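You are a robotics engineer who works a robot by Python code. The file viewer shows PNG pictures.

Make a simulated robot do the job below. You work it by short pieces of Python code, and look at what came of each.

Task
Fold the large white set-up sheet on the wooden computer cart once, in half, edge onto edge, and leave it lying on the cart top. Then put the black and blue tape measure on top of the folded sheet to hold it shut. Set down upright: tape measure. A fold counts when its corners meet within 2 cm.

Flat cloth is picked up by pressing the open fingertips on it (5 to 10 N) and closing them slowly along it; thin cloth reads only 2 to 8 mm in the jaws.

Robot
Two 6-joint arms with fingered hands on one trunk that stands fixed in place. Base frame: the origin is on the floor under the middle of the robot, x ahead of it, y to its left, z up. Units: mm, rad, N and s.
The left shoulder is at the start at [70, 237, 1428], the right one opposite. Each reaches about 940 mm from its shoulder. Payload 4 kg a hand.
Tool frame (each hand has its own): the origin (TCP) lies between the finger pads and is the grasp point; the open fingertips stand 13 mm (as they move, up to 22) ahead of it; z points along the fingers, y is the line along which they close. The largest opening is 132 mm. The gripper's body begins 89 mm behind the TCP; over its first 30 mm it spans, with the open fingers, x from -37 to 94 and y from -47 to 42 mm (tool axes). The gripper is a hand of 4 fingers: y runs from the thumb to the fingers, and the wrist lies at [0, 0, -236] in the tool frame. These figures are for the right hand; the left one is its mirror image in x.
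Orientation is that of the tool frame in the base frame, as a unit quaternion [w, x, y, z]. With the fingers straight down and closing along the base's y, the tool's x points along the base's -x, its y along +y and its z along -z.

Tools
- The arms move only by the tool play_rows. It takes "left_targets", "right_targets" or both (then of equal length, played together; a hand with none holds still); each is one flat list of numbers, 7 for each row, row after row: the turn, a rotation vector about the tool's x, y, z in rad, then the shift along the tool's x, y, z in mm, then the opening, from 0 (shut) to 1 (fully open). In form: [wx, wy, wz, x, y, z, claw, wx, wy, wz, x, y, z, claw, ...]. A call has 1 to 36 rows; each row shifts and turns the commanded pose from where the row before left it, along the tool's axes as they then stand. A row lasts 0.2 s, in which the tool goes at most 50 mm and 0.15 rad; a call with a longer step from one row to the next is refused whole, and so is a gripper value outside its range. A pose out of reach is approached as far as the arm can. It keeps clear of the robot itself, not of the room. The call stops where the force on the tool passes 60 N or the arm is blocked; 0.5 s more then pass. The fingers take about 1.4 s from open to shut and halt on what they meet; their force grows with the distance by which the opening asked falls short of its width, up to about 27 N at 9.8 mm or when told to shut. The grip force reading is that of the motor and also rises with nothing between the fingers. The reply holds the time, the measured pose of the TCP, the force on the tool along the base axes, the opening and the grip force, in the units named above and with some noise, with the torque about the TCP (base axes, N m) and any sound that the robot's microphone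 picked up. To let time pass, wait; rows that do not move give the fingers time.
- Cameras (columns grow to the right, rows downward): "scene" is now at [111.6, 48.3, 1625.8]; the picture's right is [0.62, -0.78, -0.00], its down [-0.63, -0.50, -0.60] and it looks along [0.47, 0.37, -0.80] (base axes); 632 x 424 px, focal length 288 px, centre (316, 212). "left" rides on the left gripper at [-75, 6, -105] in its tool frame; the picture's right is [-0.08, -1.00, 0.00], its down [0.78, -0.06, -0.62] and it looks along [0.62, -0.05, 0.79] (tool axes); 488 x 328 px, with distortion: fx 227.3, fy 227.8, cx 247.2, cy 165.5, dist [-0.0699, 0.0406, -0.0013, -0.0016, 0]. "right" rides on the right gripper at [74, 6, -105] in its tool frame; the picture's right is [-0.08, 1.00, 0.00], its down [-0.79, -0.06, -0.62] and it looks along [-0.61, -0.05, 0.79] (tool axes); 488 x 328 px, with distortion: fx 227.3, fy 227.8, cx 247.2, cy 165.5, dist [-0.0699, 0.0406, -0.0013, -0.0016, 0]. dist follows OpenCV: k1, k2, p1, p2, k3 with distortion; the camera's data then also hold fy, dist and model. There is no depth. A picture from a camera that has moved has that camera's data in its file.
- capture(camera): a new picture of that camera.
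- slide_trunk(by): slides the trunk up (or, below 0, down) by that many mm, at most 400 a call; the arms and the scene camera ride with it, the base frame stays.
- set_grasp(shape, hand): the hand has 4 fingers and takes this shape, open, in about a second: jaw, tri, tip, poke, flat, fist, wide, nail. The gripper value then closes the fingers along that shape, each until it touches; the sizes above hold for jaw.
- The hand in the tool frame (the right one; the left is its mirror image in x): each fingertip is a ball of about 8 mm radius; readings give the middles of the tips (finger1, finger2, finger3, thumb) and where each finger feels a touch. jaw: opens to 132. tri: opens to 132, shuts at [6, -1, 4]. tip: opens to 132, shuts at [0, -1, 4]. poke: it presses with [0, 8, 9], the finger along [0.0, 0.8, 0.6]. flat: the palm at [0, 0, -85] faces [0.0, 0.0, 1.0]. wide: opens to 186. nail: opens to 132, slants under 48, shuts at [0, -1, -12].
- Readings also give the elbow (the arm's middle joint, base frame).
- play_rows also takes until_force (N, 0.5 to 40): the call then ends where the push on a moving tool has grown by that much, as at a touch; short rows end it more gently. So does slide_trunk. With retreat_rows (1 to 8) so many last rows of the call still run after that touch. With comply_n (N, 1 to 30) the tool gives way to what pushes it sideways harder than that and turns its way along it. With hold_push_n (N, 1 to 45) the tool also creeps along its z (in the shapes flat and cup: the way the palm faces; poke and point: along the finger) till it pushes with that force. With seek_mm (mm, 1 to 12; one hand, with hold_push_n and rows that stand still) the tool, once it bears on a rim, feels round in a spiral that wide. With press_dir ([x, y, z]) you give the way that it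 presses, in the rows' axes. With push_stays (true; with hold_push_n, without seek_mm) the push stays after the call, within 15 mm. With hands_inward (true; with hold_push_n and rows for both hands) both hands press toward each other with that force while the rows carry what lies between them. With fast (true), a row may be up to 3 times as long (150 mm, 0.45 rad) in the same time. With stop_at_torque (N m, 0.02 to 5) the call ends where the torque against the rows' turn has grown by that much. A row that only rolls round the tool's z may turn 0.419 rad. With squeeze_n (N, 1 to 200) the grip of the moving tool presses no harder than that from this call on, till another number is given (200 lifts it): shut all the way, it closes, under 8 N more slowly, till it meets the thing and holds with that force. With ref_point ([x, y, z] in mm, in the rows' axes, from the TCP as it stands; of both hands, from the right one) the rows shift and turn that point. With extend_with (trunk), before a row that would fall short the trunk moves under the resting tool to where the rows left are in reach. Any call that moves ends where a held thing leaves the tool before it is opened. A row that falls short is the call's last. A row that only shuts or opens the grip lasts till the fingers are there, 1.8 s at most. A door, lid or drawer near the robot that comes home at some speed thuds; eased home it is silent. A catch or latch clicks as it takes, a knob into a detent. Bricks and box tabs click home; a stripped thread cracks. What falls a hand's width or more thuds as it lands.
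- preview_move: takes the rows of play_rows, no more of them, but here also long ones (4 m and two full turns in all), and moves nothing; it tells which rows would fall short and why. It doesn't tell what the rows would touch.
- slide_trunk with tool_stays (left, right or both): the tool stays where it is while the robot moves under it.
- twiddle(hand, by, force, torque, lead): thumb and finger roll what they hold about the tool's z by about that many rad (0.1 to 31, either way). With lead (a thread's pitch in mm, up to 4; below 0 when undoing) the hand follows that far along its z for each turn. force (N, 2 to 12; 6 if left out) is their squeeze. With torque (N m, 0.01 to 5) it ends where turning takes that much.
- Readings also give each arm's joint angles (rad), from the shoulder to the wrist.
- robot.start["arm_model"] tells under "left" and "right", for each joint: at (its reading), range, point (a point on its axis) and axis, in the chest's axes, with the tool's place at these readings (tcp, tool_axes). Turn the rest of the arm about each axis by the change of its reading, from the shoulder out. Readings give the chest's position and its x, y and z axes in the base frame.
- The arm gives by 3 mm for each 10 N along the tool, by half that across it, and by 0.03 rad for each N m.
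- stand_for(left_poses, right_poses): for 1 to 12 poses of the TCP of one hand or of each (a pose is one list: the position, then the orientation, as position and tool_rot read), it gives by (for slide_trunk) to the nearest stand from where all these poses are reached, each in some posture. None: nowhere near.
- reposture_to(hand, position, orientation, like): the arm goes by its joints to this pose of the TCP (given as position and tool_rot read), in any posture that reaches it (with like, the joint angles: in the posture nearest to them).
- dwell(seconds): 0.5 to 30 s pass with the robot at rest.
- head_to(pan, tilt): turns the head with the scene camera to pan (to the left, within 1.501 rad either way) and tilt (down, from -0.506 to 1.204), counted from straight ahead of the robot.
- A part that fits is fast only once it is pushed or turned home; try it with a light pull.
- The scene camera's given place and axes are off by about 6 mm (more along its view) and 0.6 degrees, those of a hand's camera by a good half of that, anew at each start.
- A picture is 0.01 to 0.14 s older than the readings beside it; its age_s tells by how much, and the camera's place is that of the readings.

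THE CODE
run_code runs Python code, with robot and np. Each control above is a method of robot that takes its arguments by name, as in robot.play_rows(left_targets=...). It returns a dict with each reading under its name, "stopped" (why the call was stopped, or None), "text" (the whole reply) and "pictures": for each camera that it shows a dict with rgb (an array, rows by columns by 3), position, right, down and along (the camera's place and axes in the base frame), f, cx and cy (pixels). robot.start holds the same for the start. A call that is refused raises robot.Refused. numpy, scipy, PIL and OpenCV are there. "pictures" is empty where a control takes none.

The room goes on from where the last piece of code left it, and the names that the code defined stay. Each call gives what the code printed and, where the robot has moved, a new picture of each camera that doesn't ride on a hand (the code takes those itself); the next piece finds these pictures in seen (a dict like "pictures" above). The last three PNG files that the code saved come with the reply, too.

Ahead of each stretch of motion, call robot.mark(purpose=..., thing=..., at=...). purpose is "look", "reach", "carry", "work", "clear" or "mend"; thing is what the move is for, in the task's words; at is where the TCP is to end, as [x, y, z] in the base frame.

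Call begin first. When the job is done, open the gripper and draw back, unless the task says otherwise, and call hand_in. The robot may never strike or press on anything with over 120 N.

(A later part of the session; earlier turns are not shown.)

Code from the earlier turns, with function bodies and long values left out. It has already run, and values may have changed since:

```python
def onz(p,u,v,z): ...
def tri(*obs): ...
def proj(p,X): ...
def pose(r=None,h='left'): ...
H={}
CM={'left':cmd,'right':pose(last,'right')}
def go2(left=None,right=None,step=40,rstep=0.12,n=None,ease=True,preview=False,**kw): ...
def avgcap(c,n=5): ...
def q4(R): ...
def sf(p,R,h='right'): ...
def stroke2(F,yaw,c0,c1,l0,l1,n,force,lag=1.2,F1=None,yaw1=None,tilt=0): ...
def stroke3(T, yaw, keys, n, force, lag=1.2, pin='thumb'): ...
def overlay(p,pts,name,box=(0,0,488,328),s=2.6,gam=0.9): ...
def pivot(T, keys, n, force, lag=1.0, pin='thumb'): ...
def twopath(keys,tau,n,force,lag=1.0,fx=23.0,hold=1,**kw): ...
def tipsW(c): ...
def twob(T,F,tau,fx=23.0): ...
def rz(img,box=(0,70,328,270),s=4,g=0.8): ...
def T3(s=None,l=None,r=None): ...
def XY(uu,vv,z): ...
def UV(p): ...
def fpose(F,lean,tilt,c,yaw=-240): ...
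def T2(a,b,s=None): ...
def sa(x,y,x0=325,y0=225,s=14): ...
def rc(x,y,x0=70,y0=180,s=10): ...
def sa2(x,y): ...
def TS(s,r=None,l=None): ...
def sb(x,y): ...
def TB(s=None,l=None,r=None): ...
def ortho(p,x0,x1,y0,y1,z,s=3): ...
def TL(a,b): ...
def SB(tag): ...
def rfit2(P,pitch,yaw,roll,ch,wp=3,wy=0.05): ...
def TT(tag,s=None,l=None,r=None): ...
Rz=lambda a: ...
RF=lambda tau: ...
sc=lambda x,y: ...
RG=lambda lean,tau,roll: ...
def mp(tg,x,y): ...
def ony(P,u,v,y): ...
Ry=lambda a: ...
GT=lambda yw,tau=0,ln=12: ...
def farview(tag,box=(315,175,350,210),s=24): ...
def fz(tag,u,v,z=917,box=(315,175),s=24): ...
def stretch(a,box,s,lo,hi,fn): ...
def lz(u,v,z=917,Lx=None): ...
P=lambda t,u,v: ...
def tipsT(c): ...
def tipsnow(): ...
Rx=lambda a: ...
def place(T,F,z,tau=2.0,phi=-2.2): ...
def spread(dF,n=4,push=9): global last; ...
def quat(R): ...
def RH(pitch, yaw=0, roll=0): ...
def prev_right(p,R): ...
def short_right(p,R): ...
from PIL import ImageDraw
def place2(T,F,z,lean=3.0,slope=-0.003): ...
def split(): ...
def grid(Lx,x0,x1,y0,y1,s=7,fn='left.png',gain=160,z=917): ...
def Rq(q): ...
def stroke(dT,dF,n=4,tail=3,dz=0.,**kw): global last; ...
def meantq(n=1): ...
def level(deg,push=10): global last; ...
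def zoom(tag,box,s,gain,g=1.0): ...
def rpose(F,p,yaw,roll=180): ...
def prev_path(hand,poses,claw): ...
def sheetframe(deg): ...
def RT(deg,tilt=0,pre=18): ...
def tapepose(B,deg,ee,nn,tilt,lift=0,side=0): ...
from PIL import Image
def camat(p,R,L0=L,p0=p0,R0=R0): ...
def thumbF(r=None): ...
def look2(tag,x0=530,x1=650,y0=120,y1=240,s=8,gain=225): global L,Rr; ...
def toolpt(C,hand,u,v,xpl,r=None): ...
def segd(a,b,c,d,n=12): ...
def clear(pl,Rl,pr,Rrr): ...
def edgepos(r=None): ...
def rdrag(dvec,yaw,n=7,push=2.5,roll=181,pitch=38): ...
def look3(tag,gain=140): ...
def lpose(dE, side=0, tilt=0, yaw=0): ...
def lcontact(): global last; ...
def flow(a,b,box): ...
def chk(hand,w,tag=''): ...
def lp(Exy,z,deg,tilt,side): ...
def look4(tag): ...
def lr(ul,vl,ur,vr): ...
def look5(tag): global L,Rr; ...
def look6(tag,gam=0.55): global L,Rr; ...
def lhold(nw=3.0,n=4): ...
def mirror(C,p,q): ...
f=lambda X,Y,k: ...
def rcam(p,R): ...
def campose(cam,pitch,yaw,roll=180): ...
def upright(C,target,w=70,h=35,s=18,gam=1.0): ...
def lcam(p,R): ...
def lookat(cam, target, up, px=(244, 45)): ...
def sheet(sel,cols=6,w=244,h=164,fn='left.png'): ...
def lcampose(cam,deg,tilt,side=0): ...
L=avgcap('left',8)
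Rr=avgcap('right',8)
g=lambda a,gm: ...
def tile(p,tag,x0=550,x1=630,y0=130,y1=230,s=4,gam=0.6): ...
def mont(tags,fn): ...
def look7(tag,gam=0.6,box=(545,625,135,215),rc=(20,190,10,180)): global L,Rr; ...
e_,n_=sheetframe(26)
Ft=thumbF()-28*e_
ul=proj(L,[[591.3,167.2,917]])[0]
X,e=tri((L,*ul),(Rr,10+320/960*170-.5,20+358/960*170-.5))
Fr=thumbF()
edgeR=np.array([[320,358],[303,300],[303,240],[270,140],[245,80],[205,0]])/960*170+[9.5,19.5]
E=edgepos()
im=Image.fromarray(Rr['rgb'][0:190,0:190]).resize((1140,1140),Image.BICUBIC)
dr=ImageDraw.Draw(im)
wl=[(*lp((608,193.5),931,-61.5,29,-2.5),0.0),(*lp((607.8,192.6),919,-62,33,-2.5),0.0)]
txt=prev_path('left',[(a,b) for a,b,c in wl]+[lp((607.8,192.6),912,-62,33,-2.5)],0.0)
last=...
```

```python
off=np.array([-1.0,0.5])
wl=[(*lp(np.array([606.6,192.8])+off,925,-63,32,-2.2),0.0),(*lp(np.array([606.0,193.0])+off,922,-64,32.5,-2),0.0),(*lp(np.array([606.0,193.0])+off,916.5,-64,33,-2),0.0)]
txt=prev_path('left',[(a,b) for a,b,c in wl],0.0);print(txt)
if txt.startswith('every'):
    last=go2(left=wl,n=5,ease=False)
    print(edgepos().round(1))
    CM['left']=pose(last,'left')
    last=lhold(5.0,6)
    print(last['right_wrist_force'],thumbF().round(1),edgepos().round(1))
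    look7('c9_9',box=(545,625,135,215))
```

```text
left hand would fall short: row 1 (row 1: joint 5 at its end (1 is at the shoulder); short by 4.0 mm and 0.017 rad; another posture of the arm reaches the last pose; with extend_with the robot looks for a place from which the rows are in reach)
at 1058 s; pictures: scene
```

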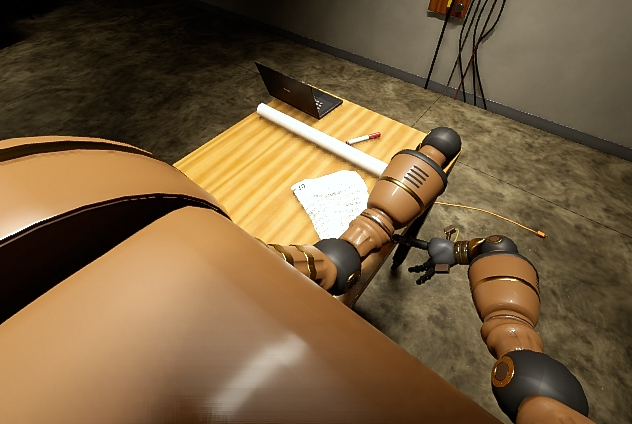

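```python
wl=[(*lp(np.array([606.6,192.8])+off,925,-62,29,-3.2),0.0),(*lp(np.array([606.0,193.0])+off,922,-63,30,-2.8),0.0),(*lp(np.array([606.0,193.0])+off,916.5,-63.5,32,-2.5),0.0)]
for p_,R_,c_ in wl: chk('left',(p_,R_))
txt=prev_path('left',[(a,b) for a,b,c in wl],0.0);print(txt)
if txt.startswith('every'):
    last=go2(left=wl,n=5,ease=False)
    print(edgepos().round(1))
    CM['left']=pose(last,'left')
    last=lhold(5.0,6)
    print(last['right_wrist_force'],thumbF().round(1),edgepos().round(1))
    look7('c9_9',box=(545,625,135,215))
```

```text
[597. 197. 976.] err 0.0 [ 0.57 -0.2   0.    1.32 -0.43 -1.99  1.04] m 0.031
 [597. 197. 973.] err 0.0 [ 0.59 -0.2   0.    1.29 -0.42 -2.    1.06] m 0.040
 [599. 196. 968.] err 0.0 [ 0.61 -0.19  0.    1.22 -0.42 -2.    1.08] m 0.051
every row is in reach
t 1060.1 stopped None
  position [600.2, 195.6, 966.7]
  tool_rot [-0.1, 0.232, 0.962, 0.1]
  wrist_force [0.0, -0.1, -2.3]
  wrist_torque [-0.03, -0.04, -0.03]
  finger_gap 26.9
  grip_force 26.7
  fingertips [[-22.9, 16.7, 4.4], [0.2, 16.9, 5.1], [23.1, 18.1, 4.7], [-0.7, -25.5, 3.2]]
  joint angles [0.611, -0.194, 0.0, 1.227, -0.417, -1.997, 1.079]
  chest [0.0, -0.2, 1401.9]
  > left_touch: [[-22.3, 11.8, 4.3], [-0.3, 11.7, 5.3], [22.5, 11.6, 4.3], [0.0, -20.7, 3.8]]
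  > right_touch: [-, -, -, [0.2, -68.7, 8.7]]
  > left joints allow a turn about the tool's z of: [4.014, -1.92]
[606.7 193.  915.2]
t 1061.7 stopped None
  position [599.0, 196.3, 964.2]
  tool_rot [-0.098, 0.233, 0.962, 0.099]
  wrist_force [-0.6, 1.7, 2.5]
  wrist_torque [-0.06, -0.05, -0.03]
  finger_gap 26.9
  grip_force 26.5
  fingertips [[-22.9, 16.7, 4.4], [0.2, 16.9, 5.1], [23.1, 18.1, 4.7], [-0.7, -25.5, 3.2]]
  joint angles [0.611, -0.192, 0.0, 1.216, -0.41, -1.986, 1.084]
  chest [-0.4, -0.4, 1401.9]
  > left_touch: [[-24.1, 12.3, 4.3], [-0.1, 11.7, 5.6], [23.3, 12.5, 4.8], [0.3, -20.0, 3.3]]
  > right_touch: [-, -, -, [0.5, -67.7, 9.3]]
  > left joints allow a turn about the tool's z of: [4.014, -1.92]
[0.2, -0.5, 2.8] [557.4 149.5 924.2] [605.7 193.5 912.8]
at 1062 s; pictures: scene, left.png, right.png, scene.png
```

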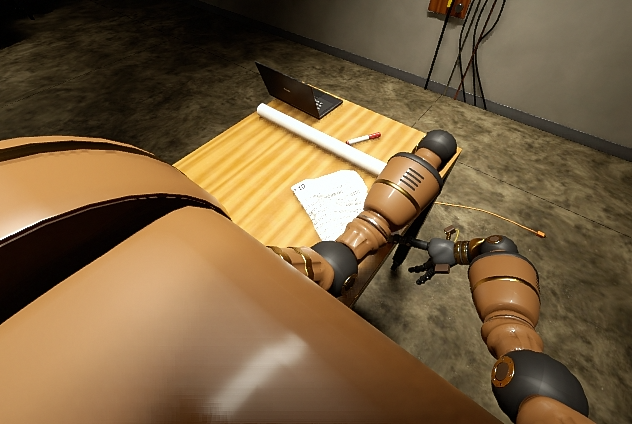

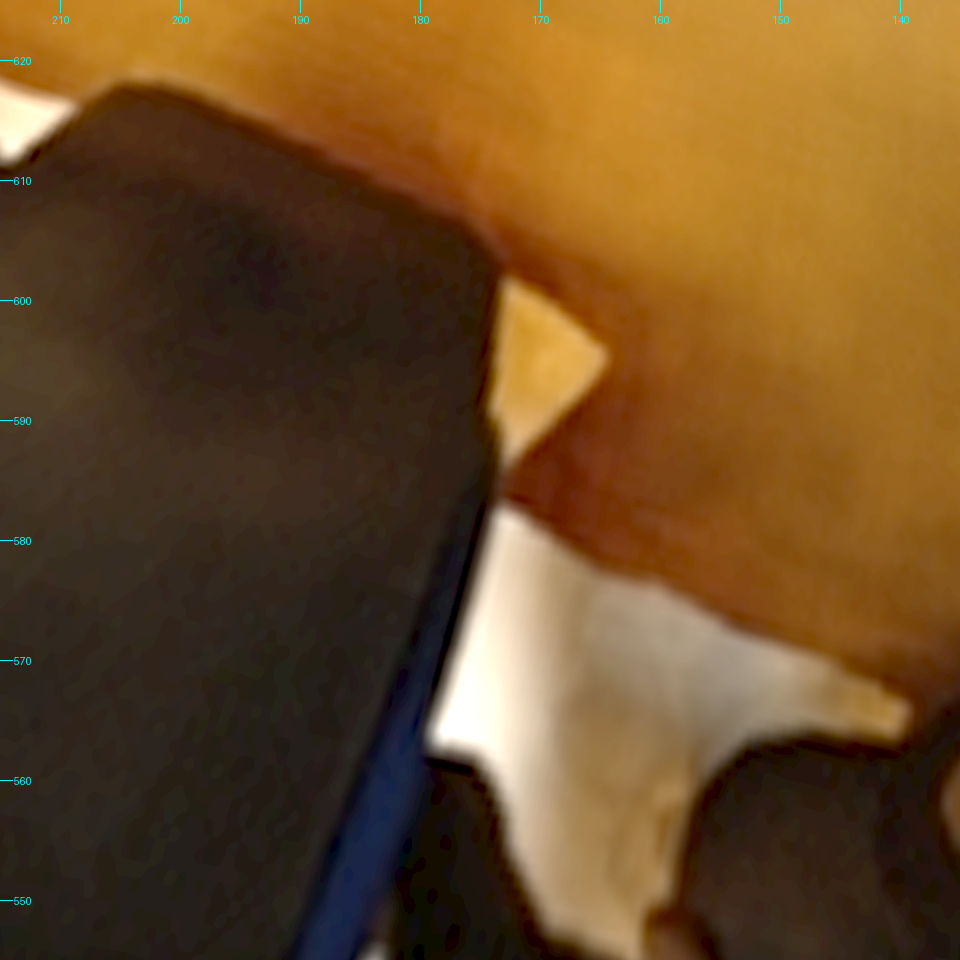

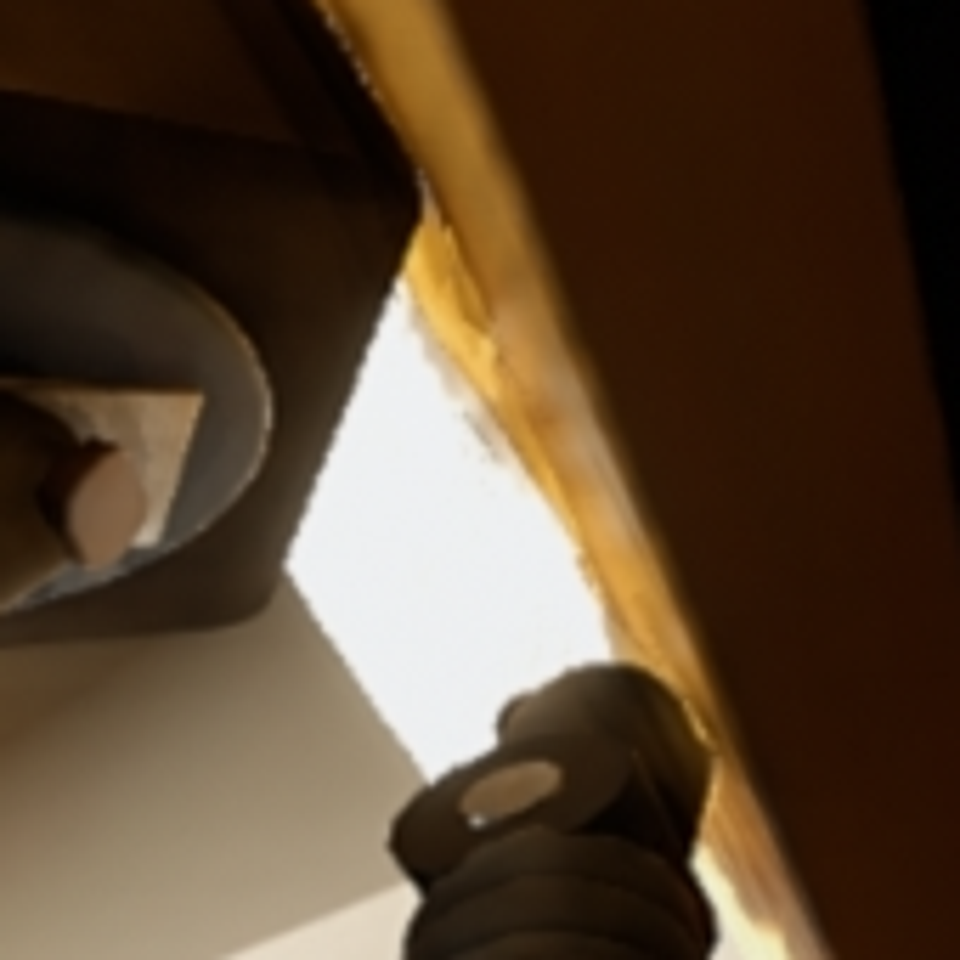

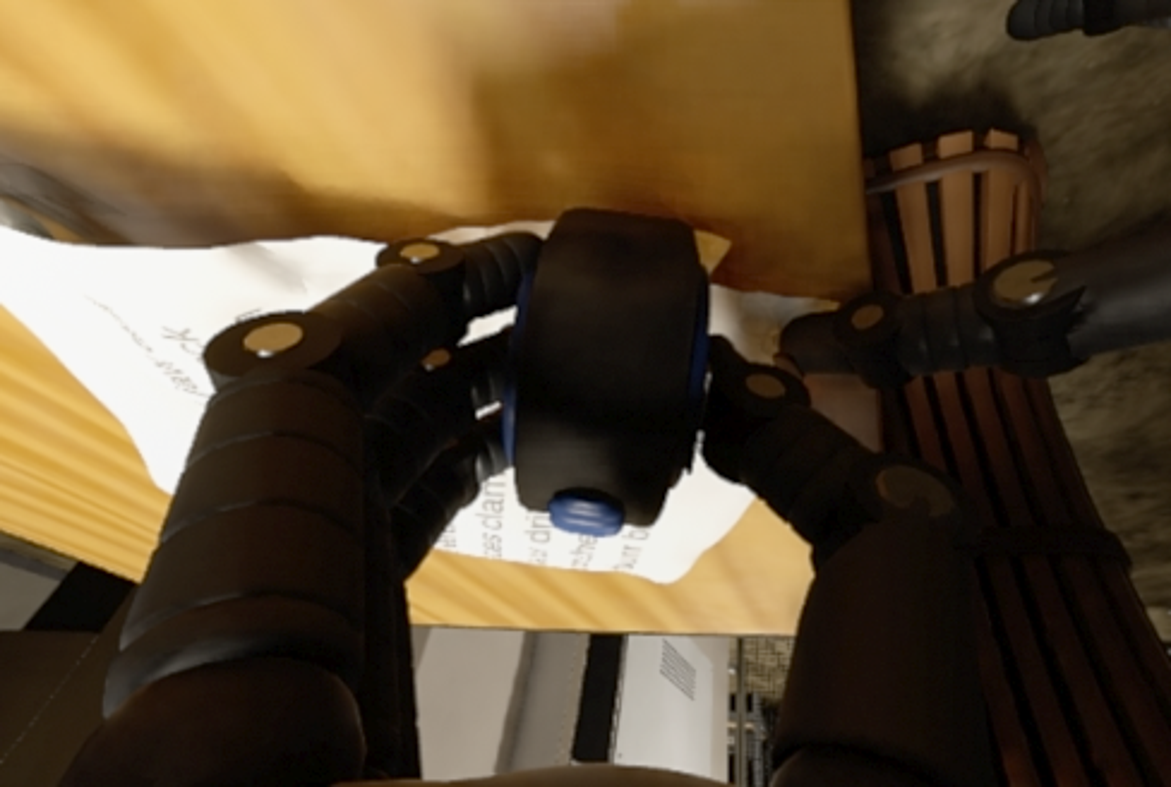

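```python
robot.mark(purpose='work',thing='far corner of the set-up sheet',at=[583.,123.,867.])
last=rdrag(17*e_-1.5*n_,-14,n=8)
print(edgepos().round(1))
look7('c9_10',box=(545,625,135,215))
```

```text
t 1063.8 stopped None
  position [574.1, 116.0, 866.2]
  tool_rot [-0.432, 0.894, 0.104, -0.061]
  wrist_force [1.1, 0.1, 2.6]
  wrist_torque [0.13, 0.06, -0.02]
  finger_gap 131.7
  grip_force 0.1
  fingertips [[23.2, 103.5, -12.4], [0.4, 74.2, 5.5], [-23.0, 102.9, -11.8], [0.2, -74.9, 4.1]]
  joint angles [0.735, -0.257, 0.0, 0.438, 0.733, -1.346, 1.292]
  chest [-0.7, -0.4, 1401.9]
  > left_touch: [[-23.2, 12.6, 4.2], [-0.3, 12.0, 3.6], [23.1, 12.6, 4.6], [-0.4, -19.9, 4.3]]
  > right_touch: [-, -, -, [-0.1, -69.2, 9.2]]
  > right joints allow a turn about the tool's z of: [1.571, -4.189]
F [563.5 164.5 922.4] left force [-0.9, 0.1, 2.7]
[605.4 193.4 912.8]
at 1064 s; pictures: scene, left.png, right.png, scene.png
```

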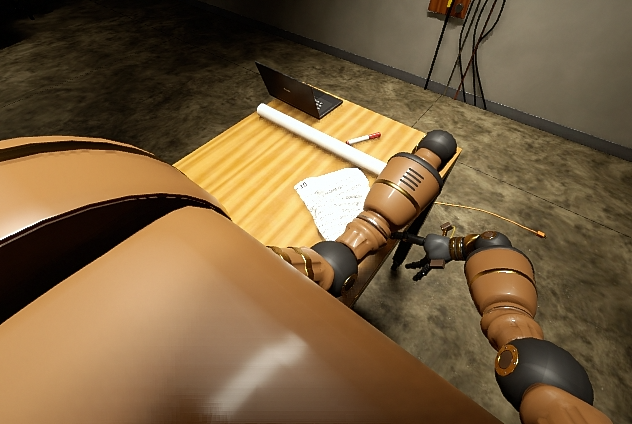

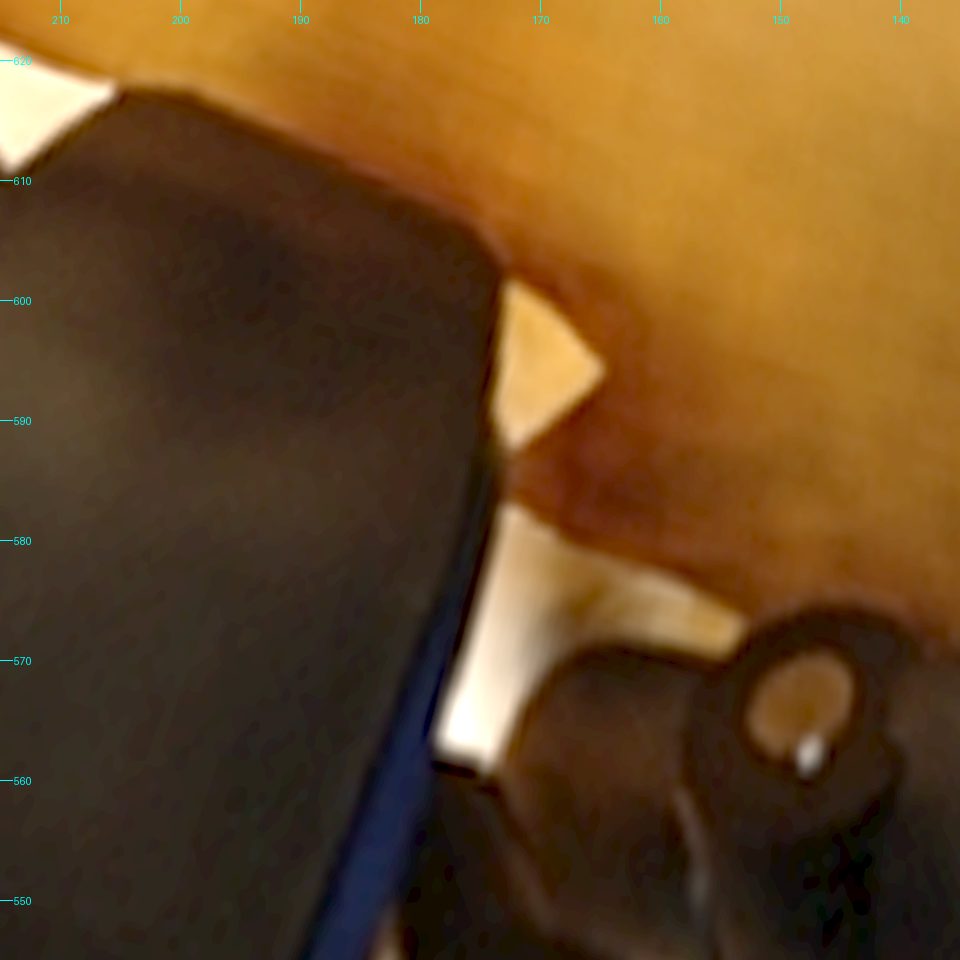

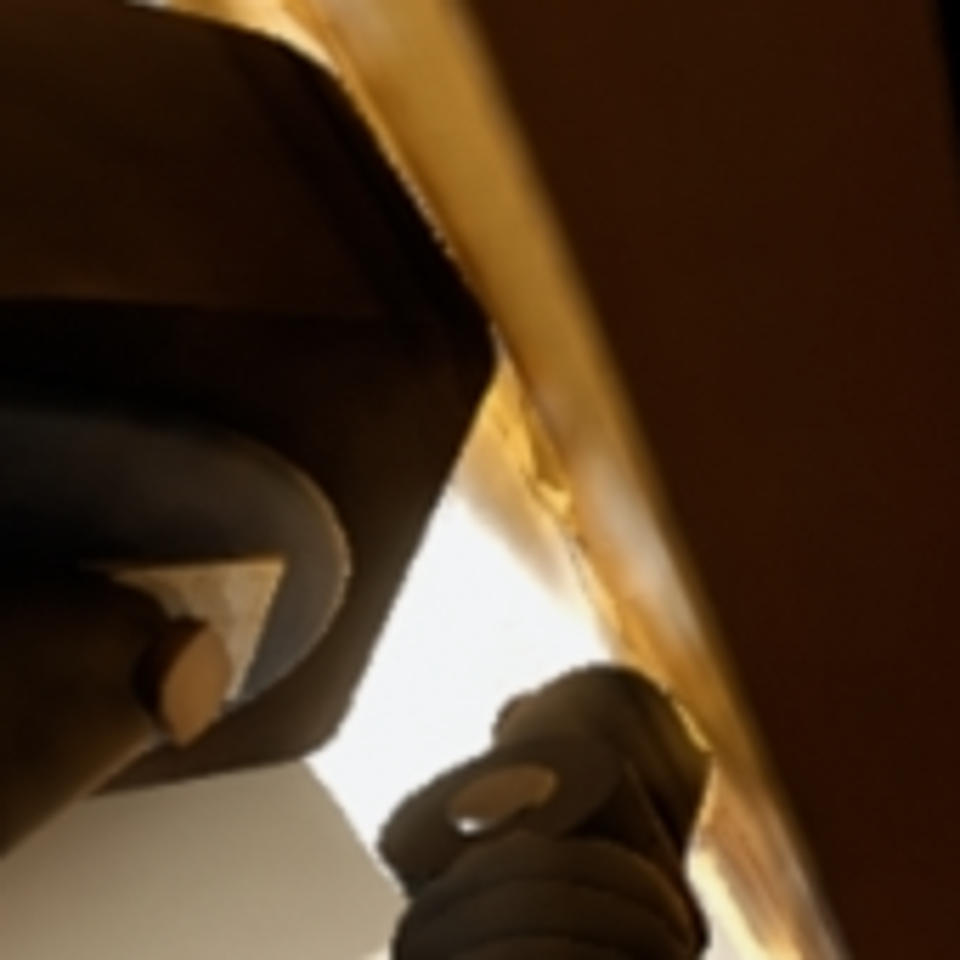

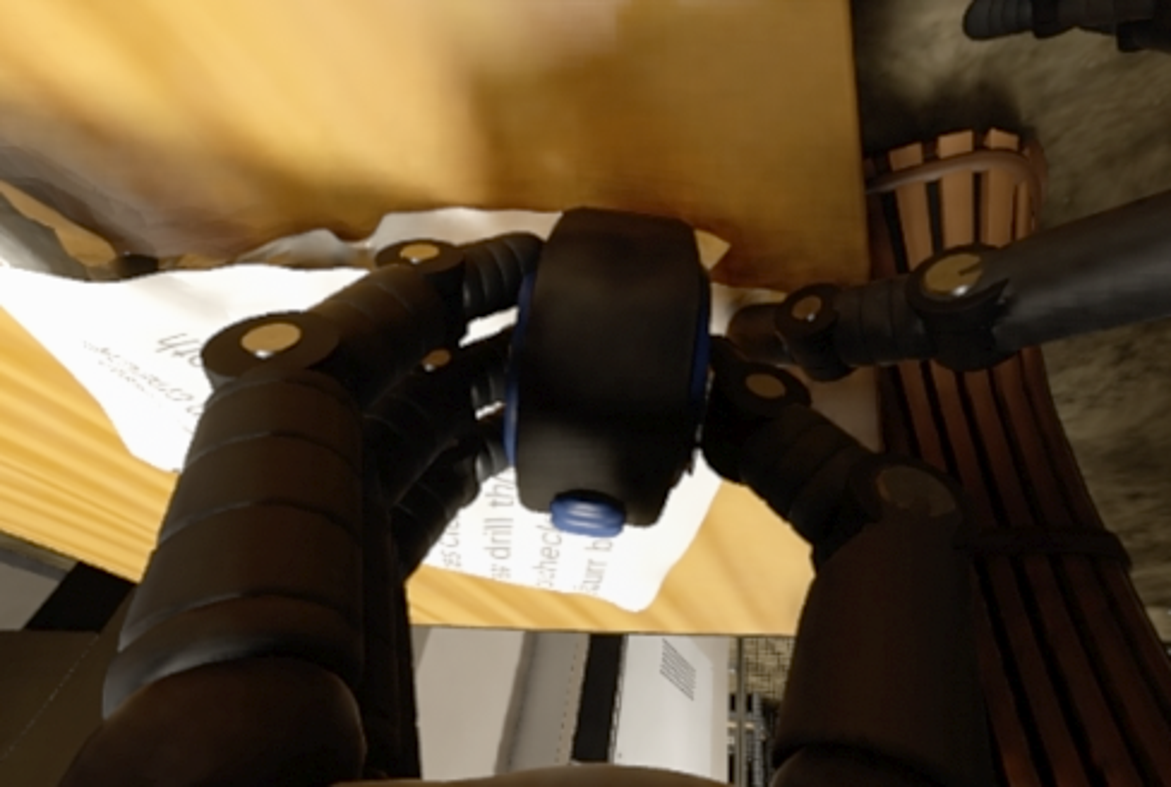

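```python
qR=np.array(last['right_joint angles'])
dv=11*e_-7.5*n_
Ft=thumbF()+dv;Ft[2]=923
txt=prev_path('right',[rpose(Ft,38,-11.5,181)],1.0);print(Ft,txt)
if txt.startswith('every'):
    last=rdrag(dv,-11.5,n=7)
    print(edgepos().round(1))
    look7('c9_11',box=(545,625,135,215))
```

```text
[575.07 171.1  923.  ] every row is in reach
t 1065.8 stopped None
  position [583.0, 122.8, 867.0]
  tool_rot [-0.437, 0.894, 0.084, -0.047]
  wrist_force [-0.2, 0.2, 1.8]
  wrist_torque [0.1, -0.03, 0.01]
  finger_gap 131.8
  grip_force 0.2
  fingertips [[23.2, 103.5, -12.4], [0.4, 74.2, 5.5], [-23.0, 102.9, -11.8], [0.2, -74.9, 4.1]]
  joint angles [0.749, -0.26, 0.0, 0.407, 0.757, -1.292, 1.302]
  chest [-0.3, -0.4, 1401.9]
  > left_touch: [[-23.2, 12.0, 4.4], [0.1, 12.4, 3.7], [23.0, 11.9, 5.0], [-0.5, -20.1, 3.8]]
  > right_touch: [-, -, -, [-0.2, -68.0, 8.6]]
  > right joints allow a turn about the tool's z of: [1.571, -4.189]
F [574.4 171.2 923.6] left force [-1.1, 0.8, 3.1]
[605.3 193.3 912.6]
at 1066 s; pictures: scene, left.png, right.png, scene.png
```

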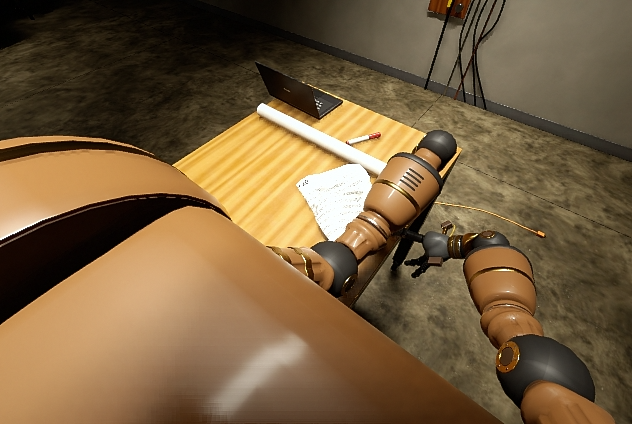

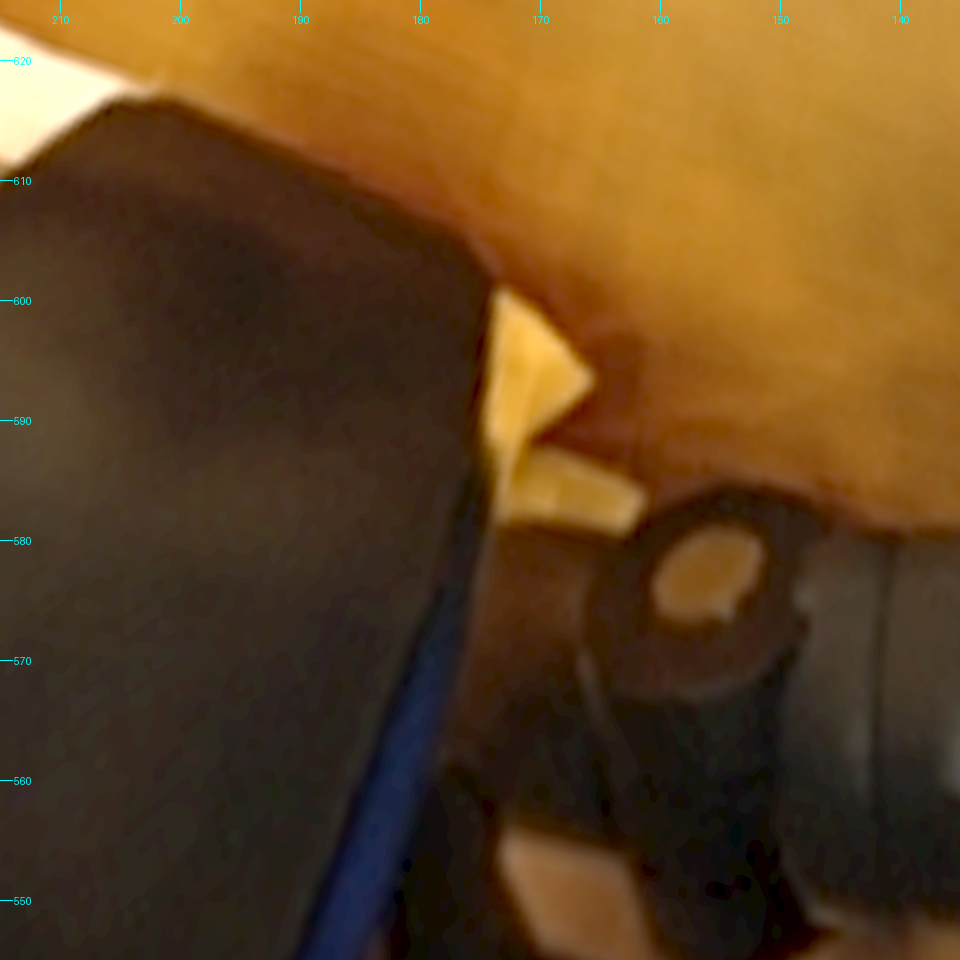

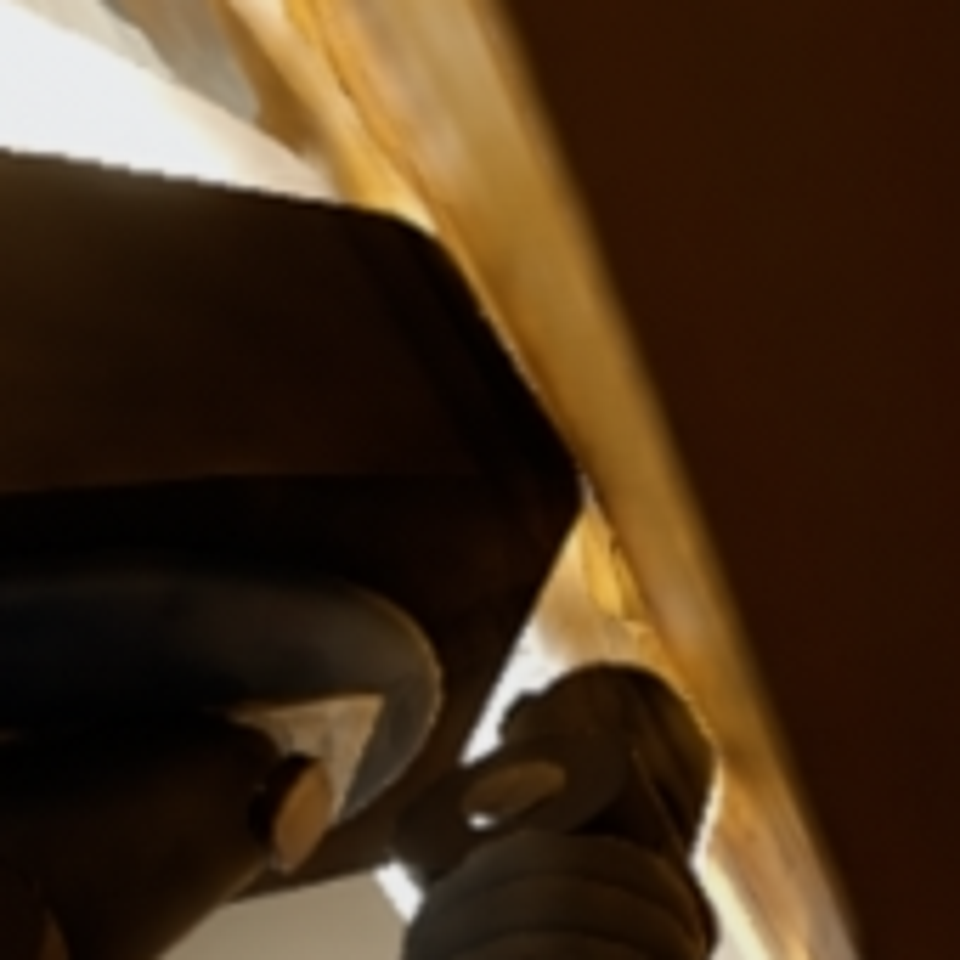

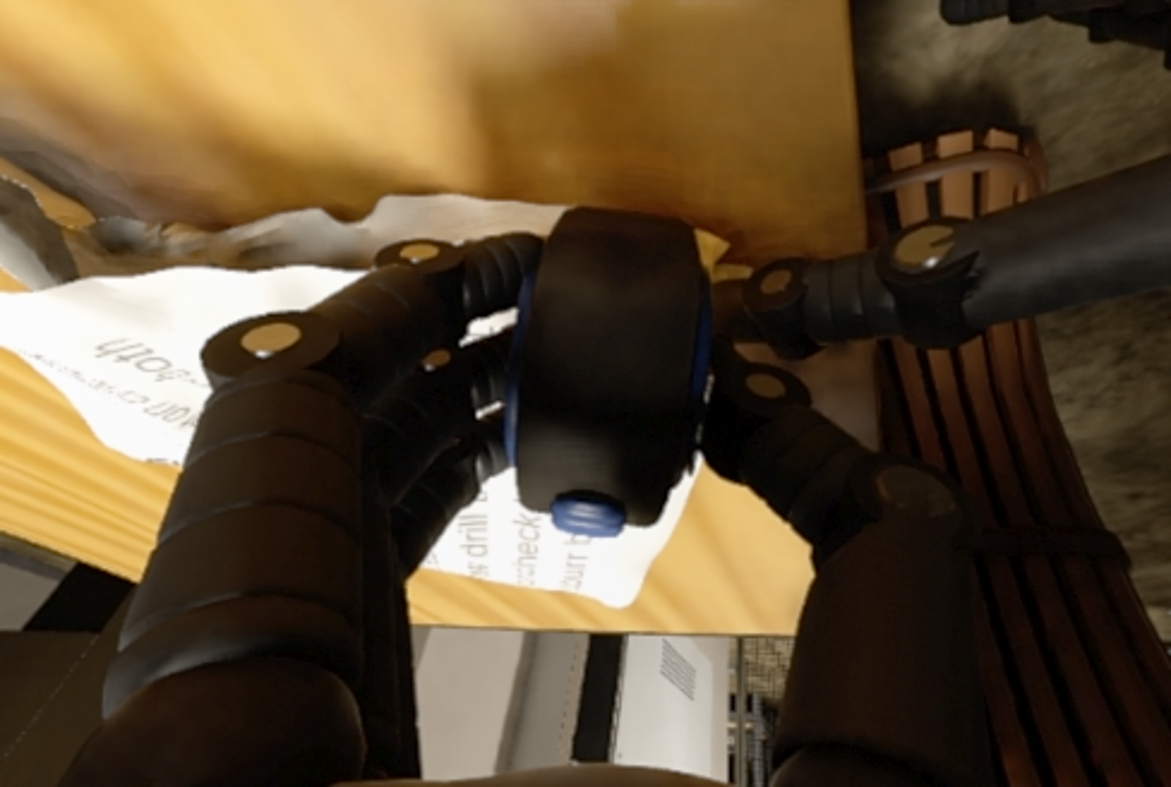

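```python
S=avgcap('scene',8);H['c9_11s']=S
a=Image.fromarray(H['c9_3s']['rgb'][125:255,280:410]).resize((780,780),Image.BICUBIC)
b=Image.fromarray(S['rgb'][125:255,280:410]).resize((780,780),Image.BICUBIC)
M=Image.new('RGB',(1560,780));M.paste(a,(0,0));M.paste(b,(780,0));M.save('scene.png')
Image.fromarray(Rr['rgb']).resize((int(488*2.6),int(328*2.6)),Image.BICUBIC).save('right.png')
Image.fromarray(np.clip(255*(L['rgb'][30:200,0:260]/255.)**0.75,0,255).astype(np.uint8)).resize((1300,850),Image.BICUBIC).save('left.png')
for u in [(0,75),(30,95),(60,93),(130,88),(160,82),(200,83)]: print(u,onz(L,*u,920).round(0))
```

```text
(0, 75) [685. 374. 920.]
(30, 95) [667. 371. 920.]
(60, 93) [659. 341. 920.]
(130, 88) [643. 278. 920.]
(160, 82) [639. 252. 920.]
(200, 83) [629. 225. 920.]
at 1066 s; pictures: scene.png, right.png, left.png
```

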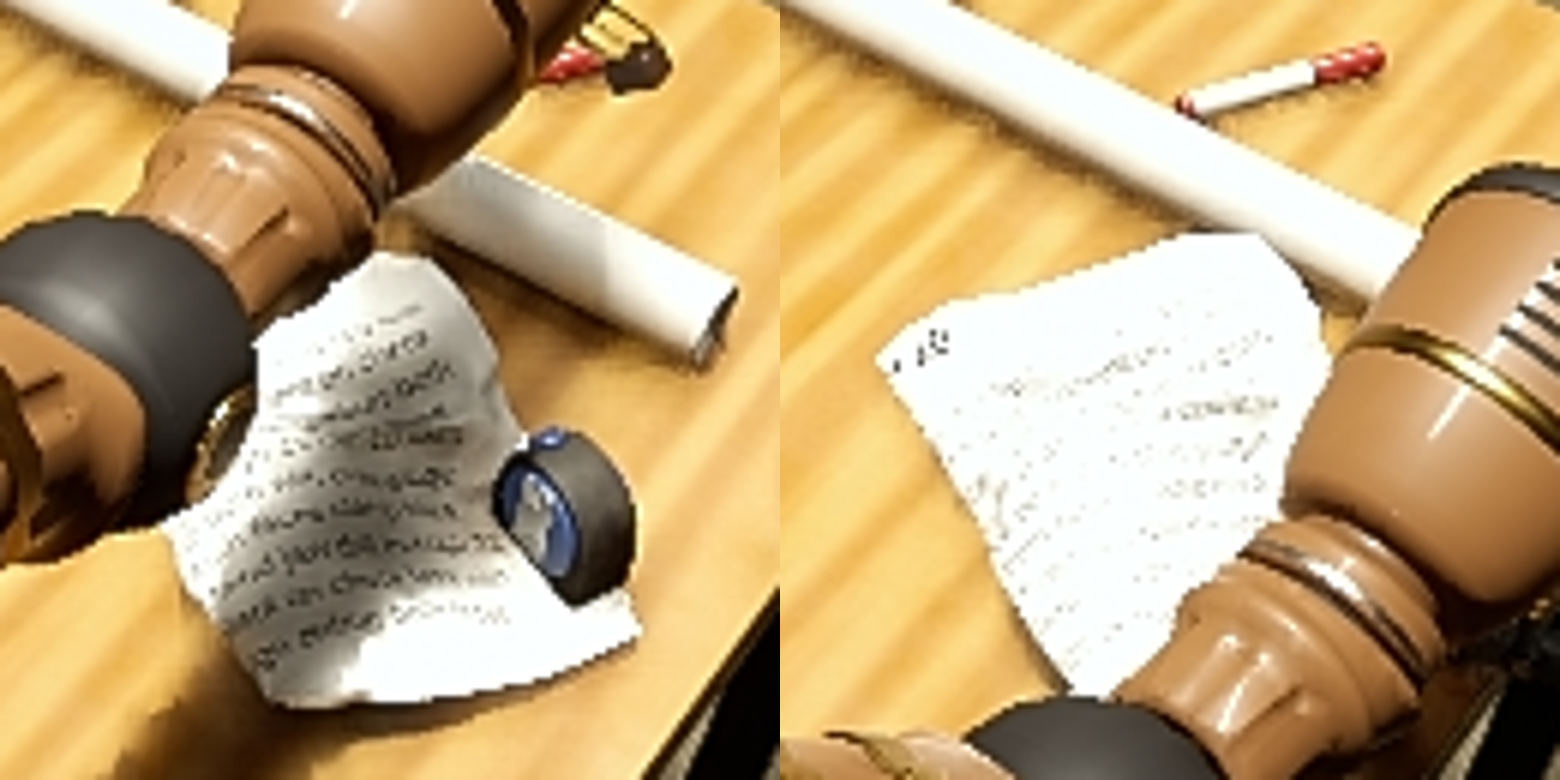

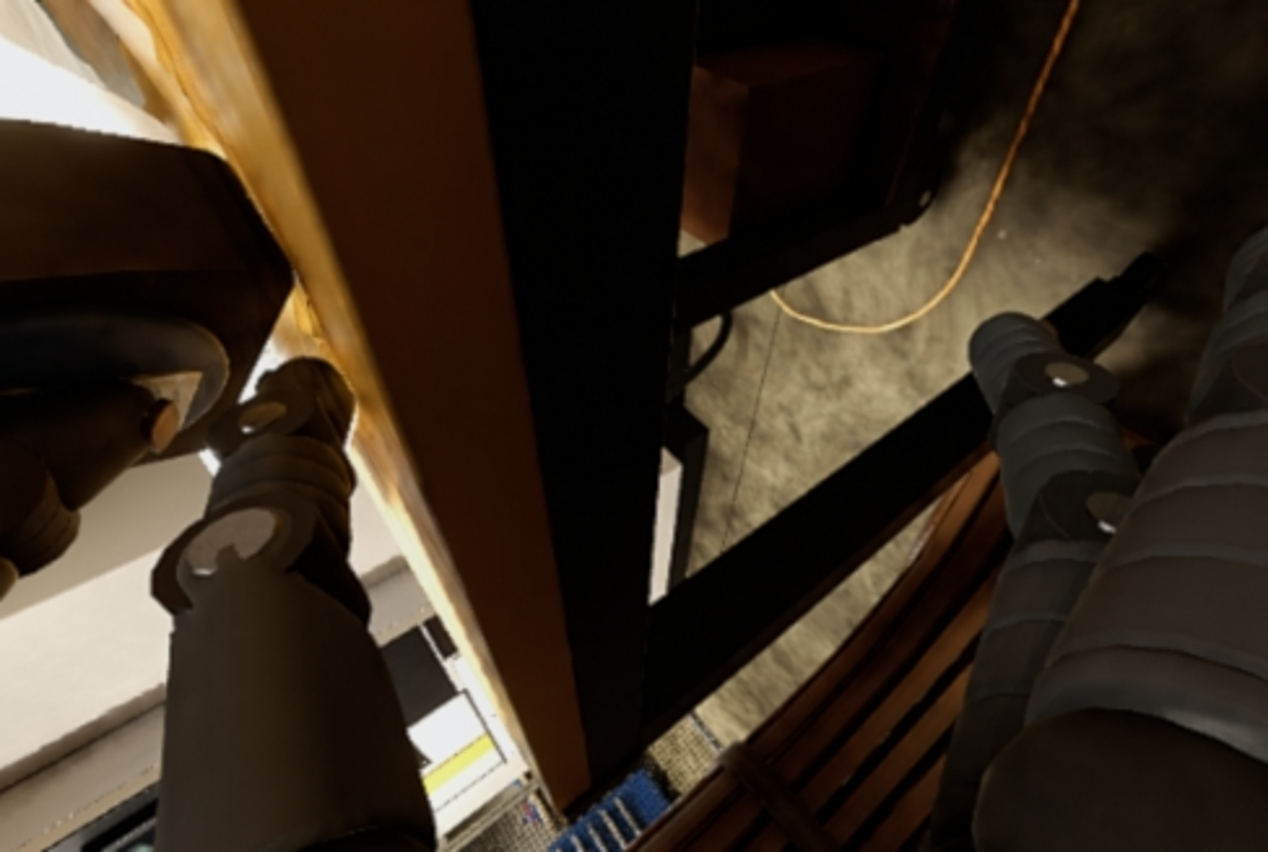

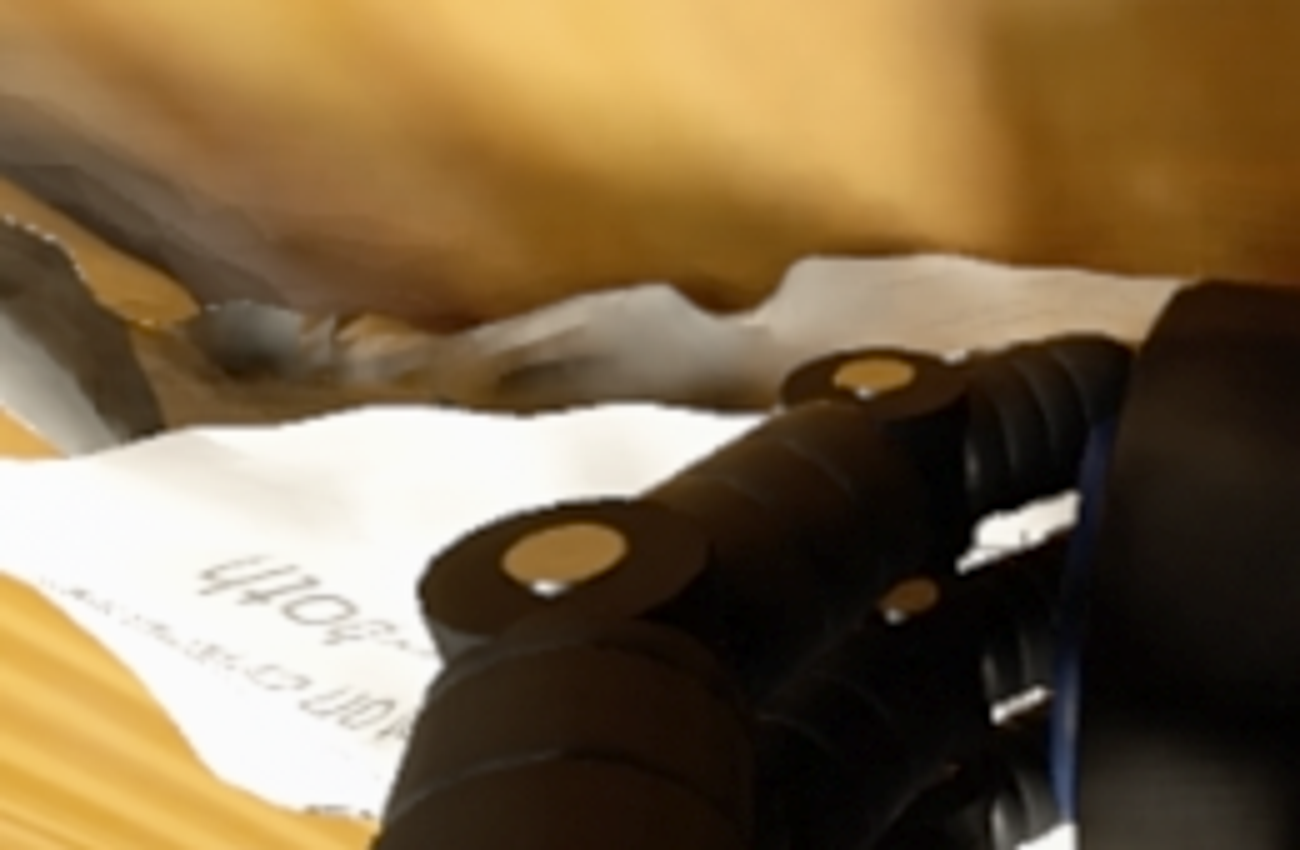

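```python
CM['left']=pose(last,'left');E0=edgepos()
robot.mark(purpose='carry',thing='tape measure onto the folded sheet',at=[float(v) for v in lp(E0,913.5,-63.5,0,0)[0]])
wl=[(*lp(E0,E0[2]+0.1,-63.5,23,-1.5),0.0),(*lp(E0,E0[2]+0.3,-63.5,14,-0.7),0.0)]
txt=prev_path('left',[(a,b) for a,b,c in wl]+[lp(E0,913.5,-63.5,0,0)],0.0);print(txt)
dn=[float(v) for v in wl[0][1].T@np.array([0,0,-1.])]
if txt.startswith('every'):
    last=go2(left=wl,n=9,ease=False,hold_push_n=5.0,press_dir=dn,push_stays=True)
    print(last['right_wrist_force'],thumbF().round(1),edgepos().round(1))
    look7('c9_12',box=(545,625,135,215))
```

```text
every row is in reach
t 1068.2 stopped None
  position [586.8, 203.1, 957.3]
  tool_rot [0.048, 0.225, 0.972, 0.049]
  wrist_force [-0.8, 0.1, 0.2]
  wrist_torque [-0.11, 0.01, -0.02]
  finger_gap 27.2
  grip_force 27.4
  fingertips [[-22.8, 17.3, 5.0], [0.2, 16.9, 5.1], [23.1, 18.1, 4.7], [-0.7, -25.5, 3.2]]
  joint angles [0.389, -0.131, 0.0, 1.59, -0.208, -1.862, 1.087]
  chest [-0.2, -0.5, 1401.9]
  > left_touch: [[-22.4, 11.7, 3.8], [-1.0, 11.6, 3.6], [23.1, 11.9, 4.4], [0.4, -19.5, 3.8]]
  > left joints allow a turn about the tool's z of: [4.014, -1.92]
[0.1, -0.8, 0.6] [574.3 170.3 923.9] [606.5 192.1 910.5]
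at 1068 s; pictures: scene, left.png, right.png, scene.png
```

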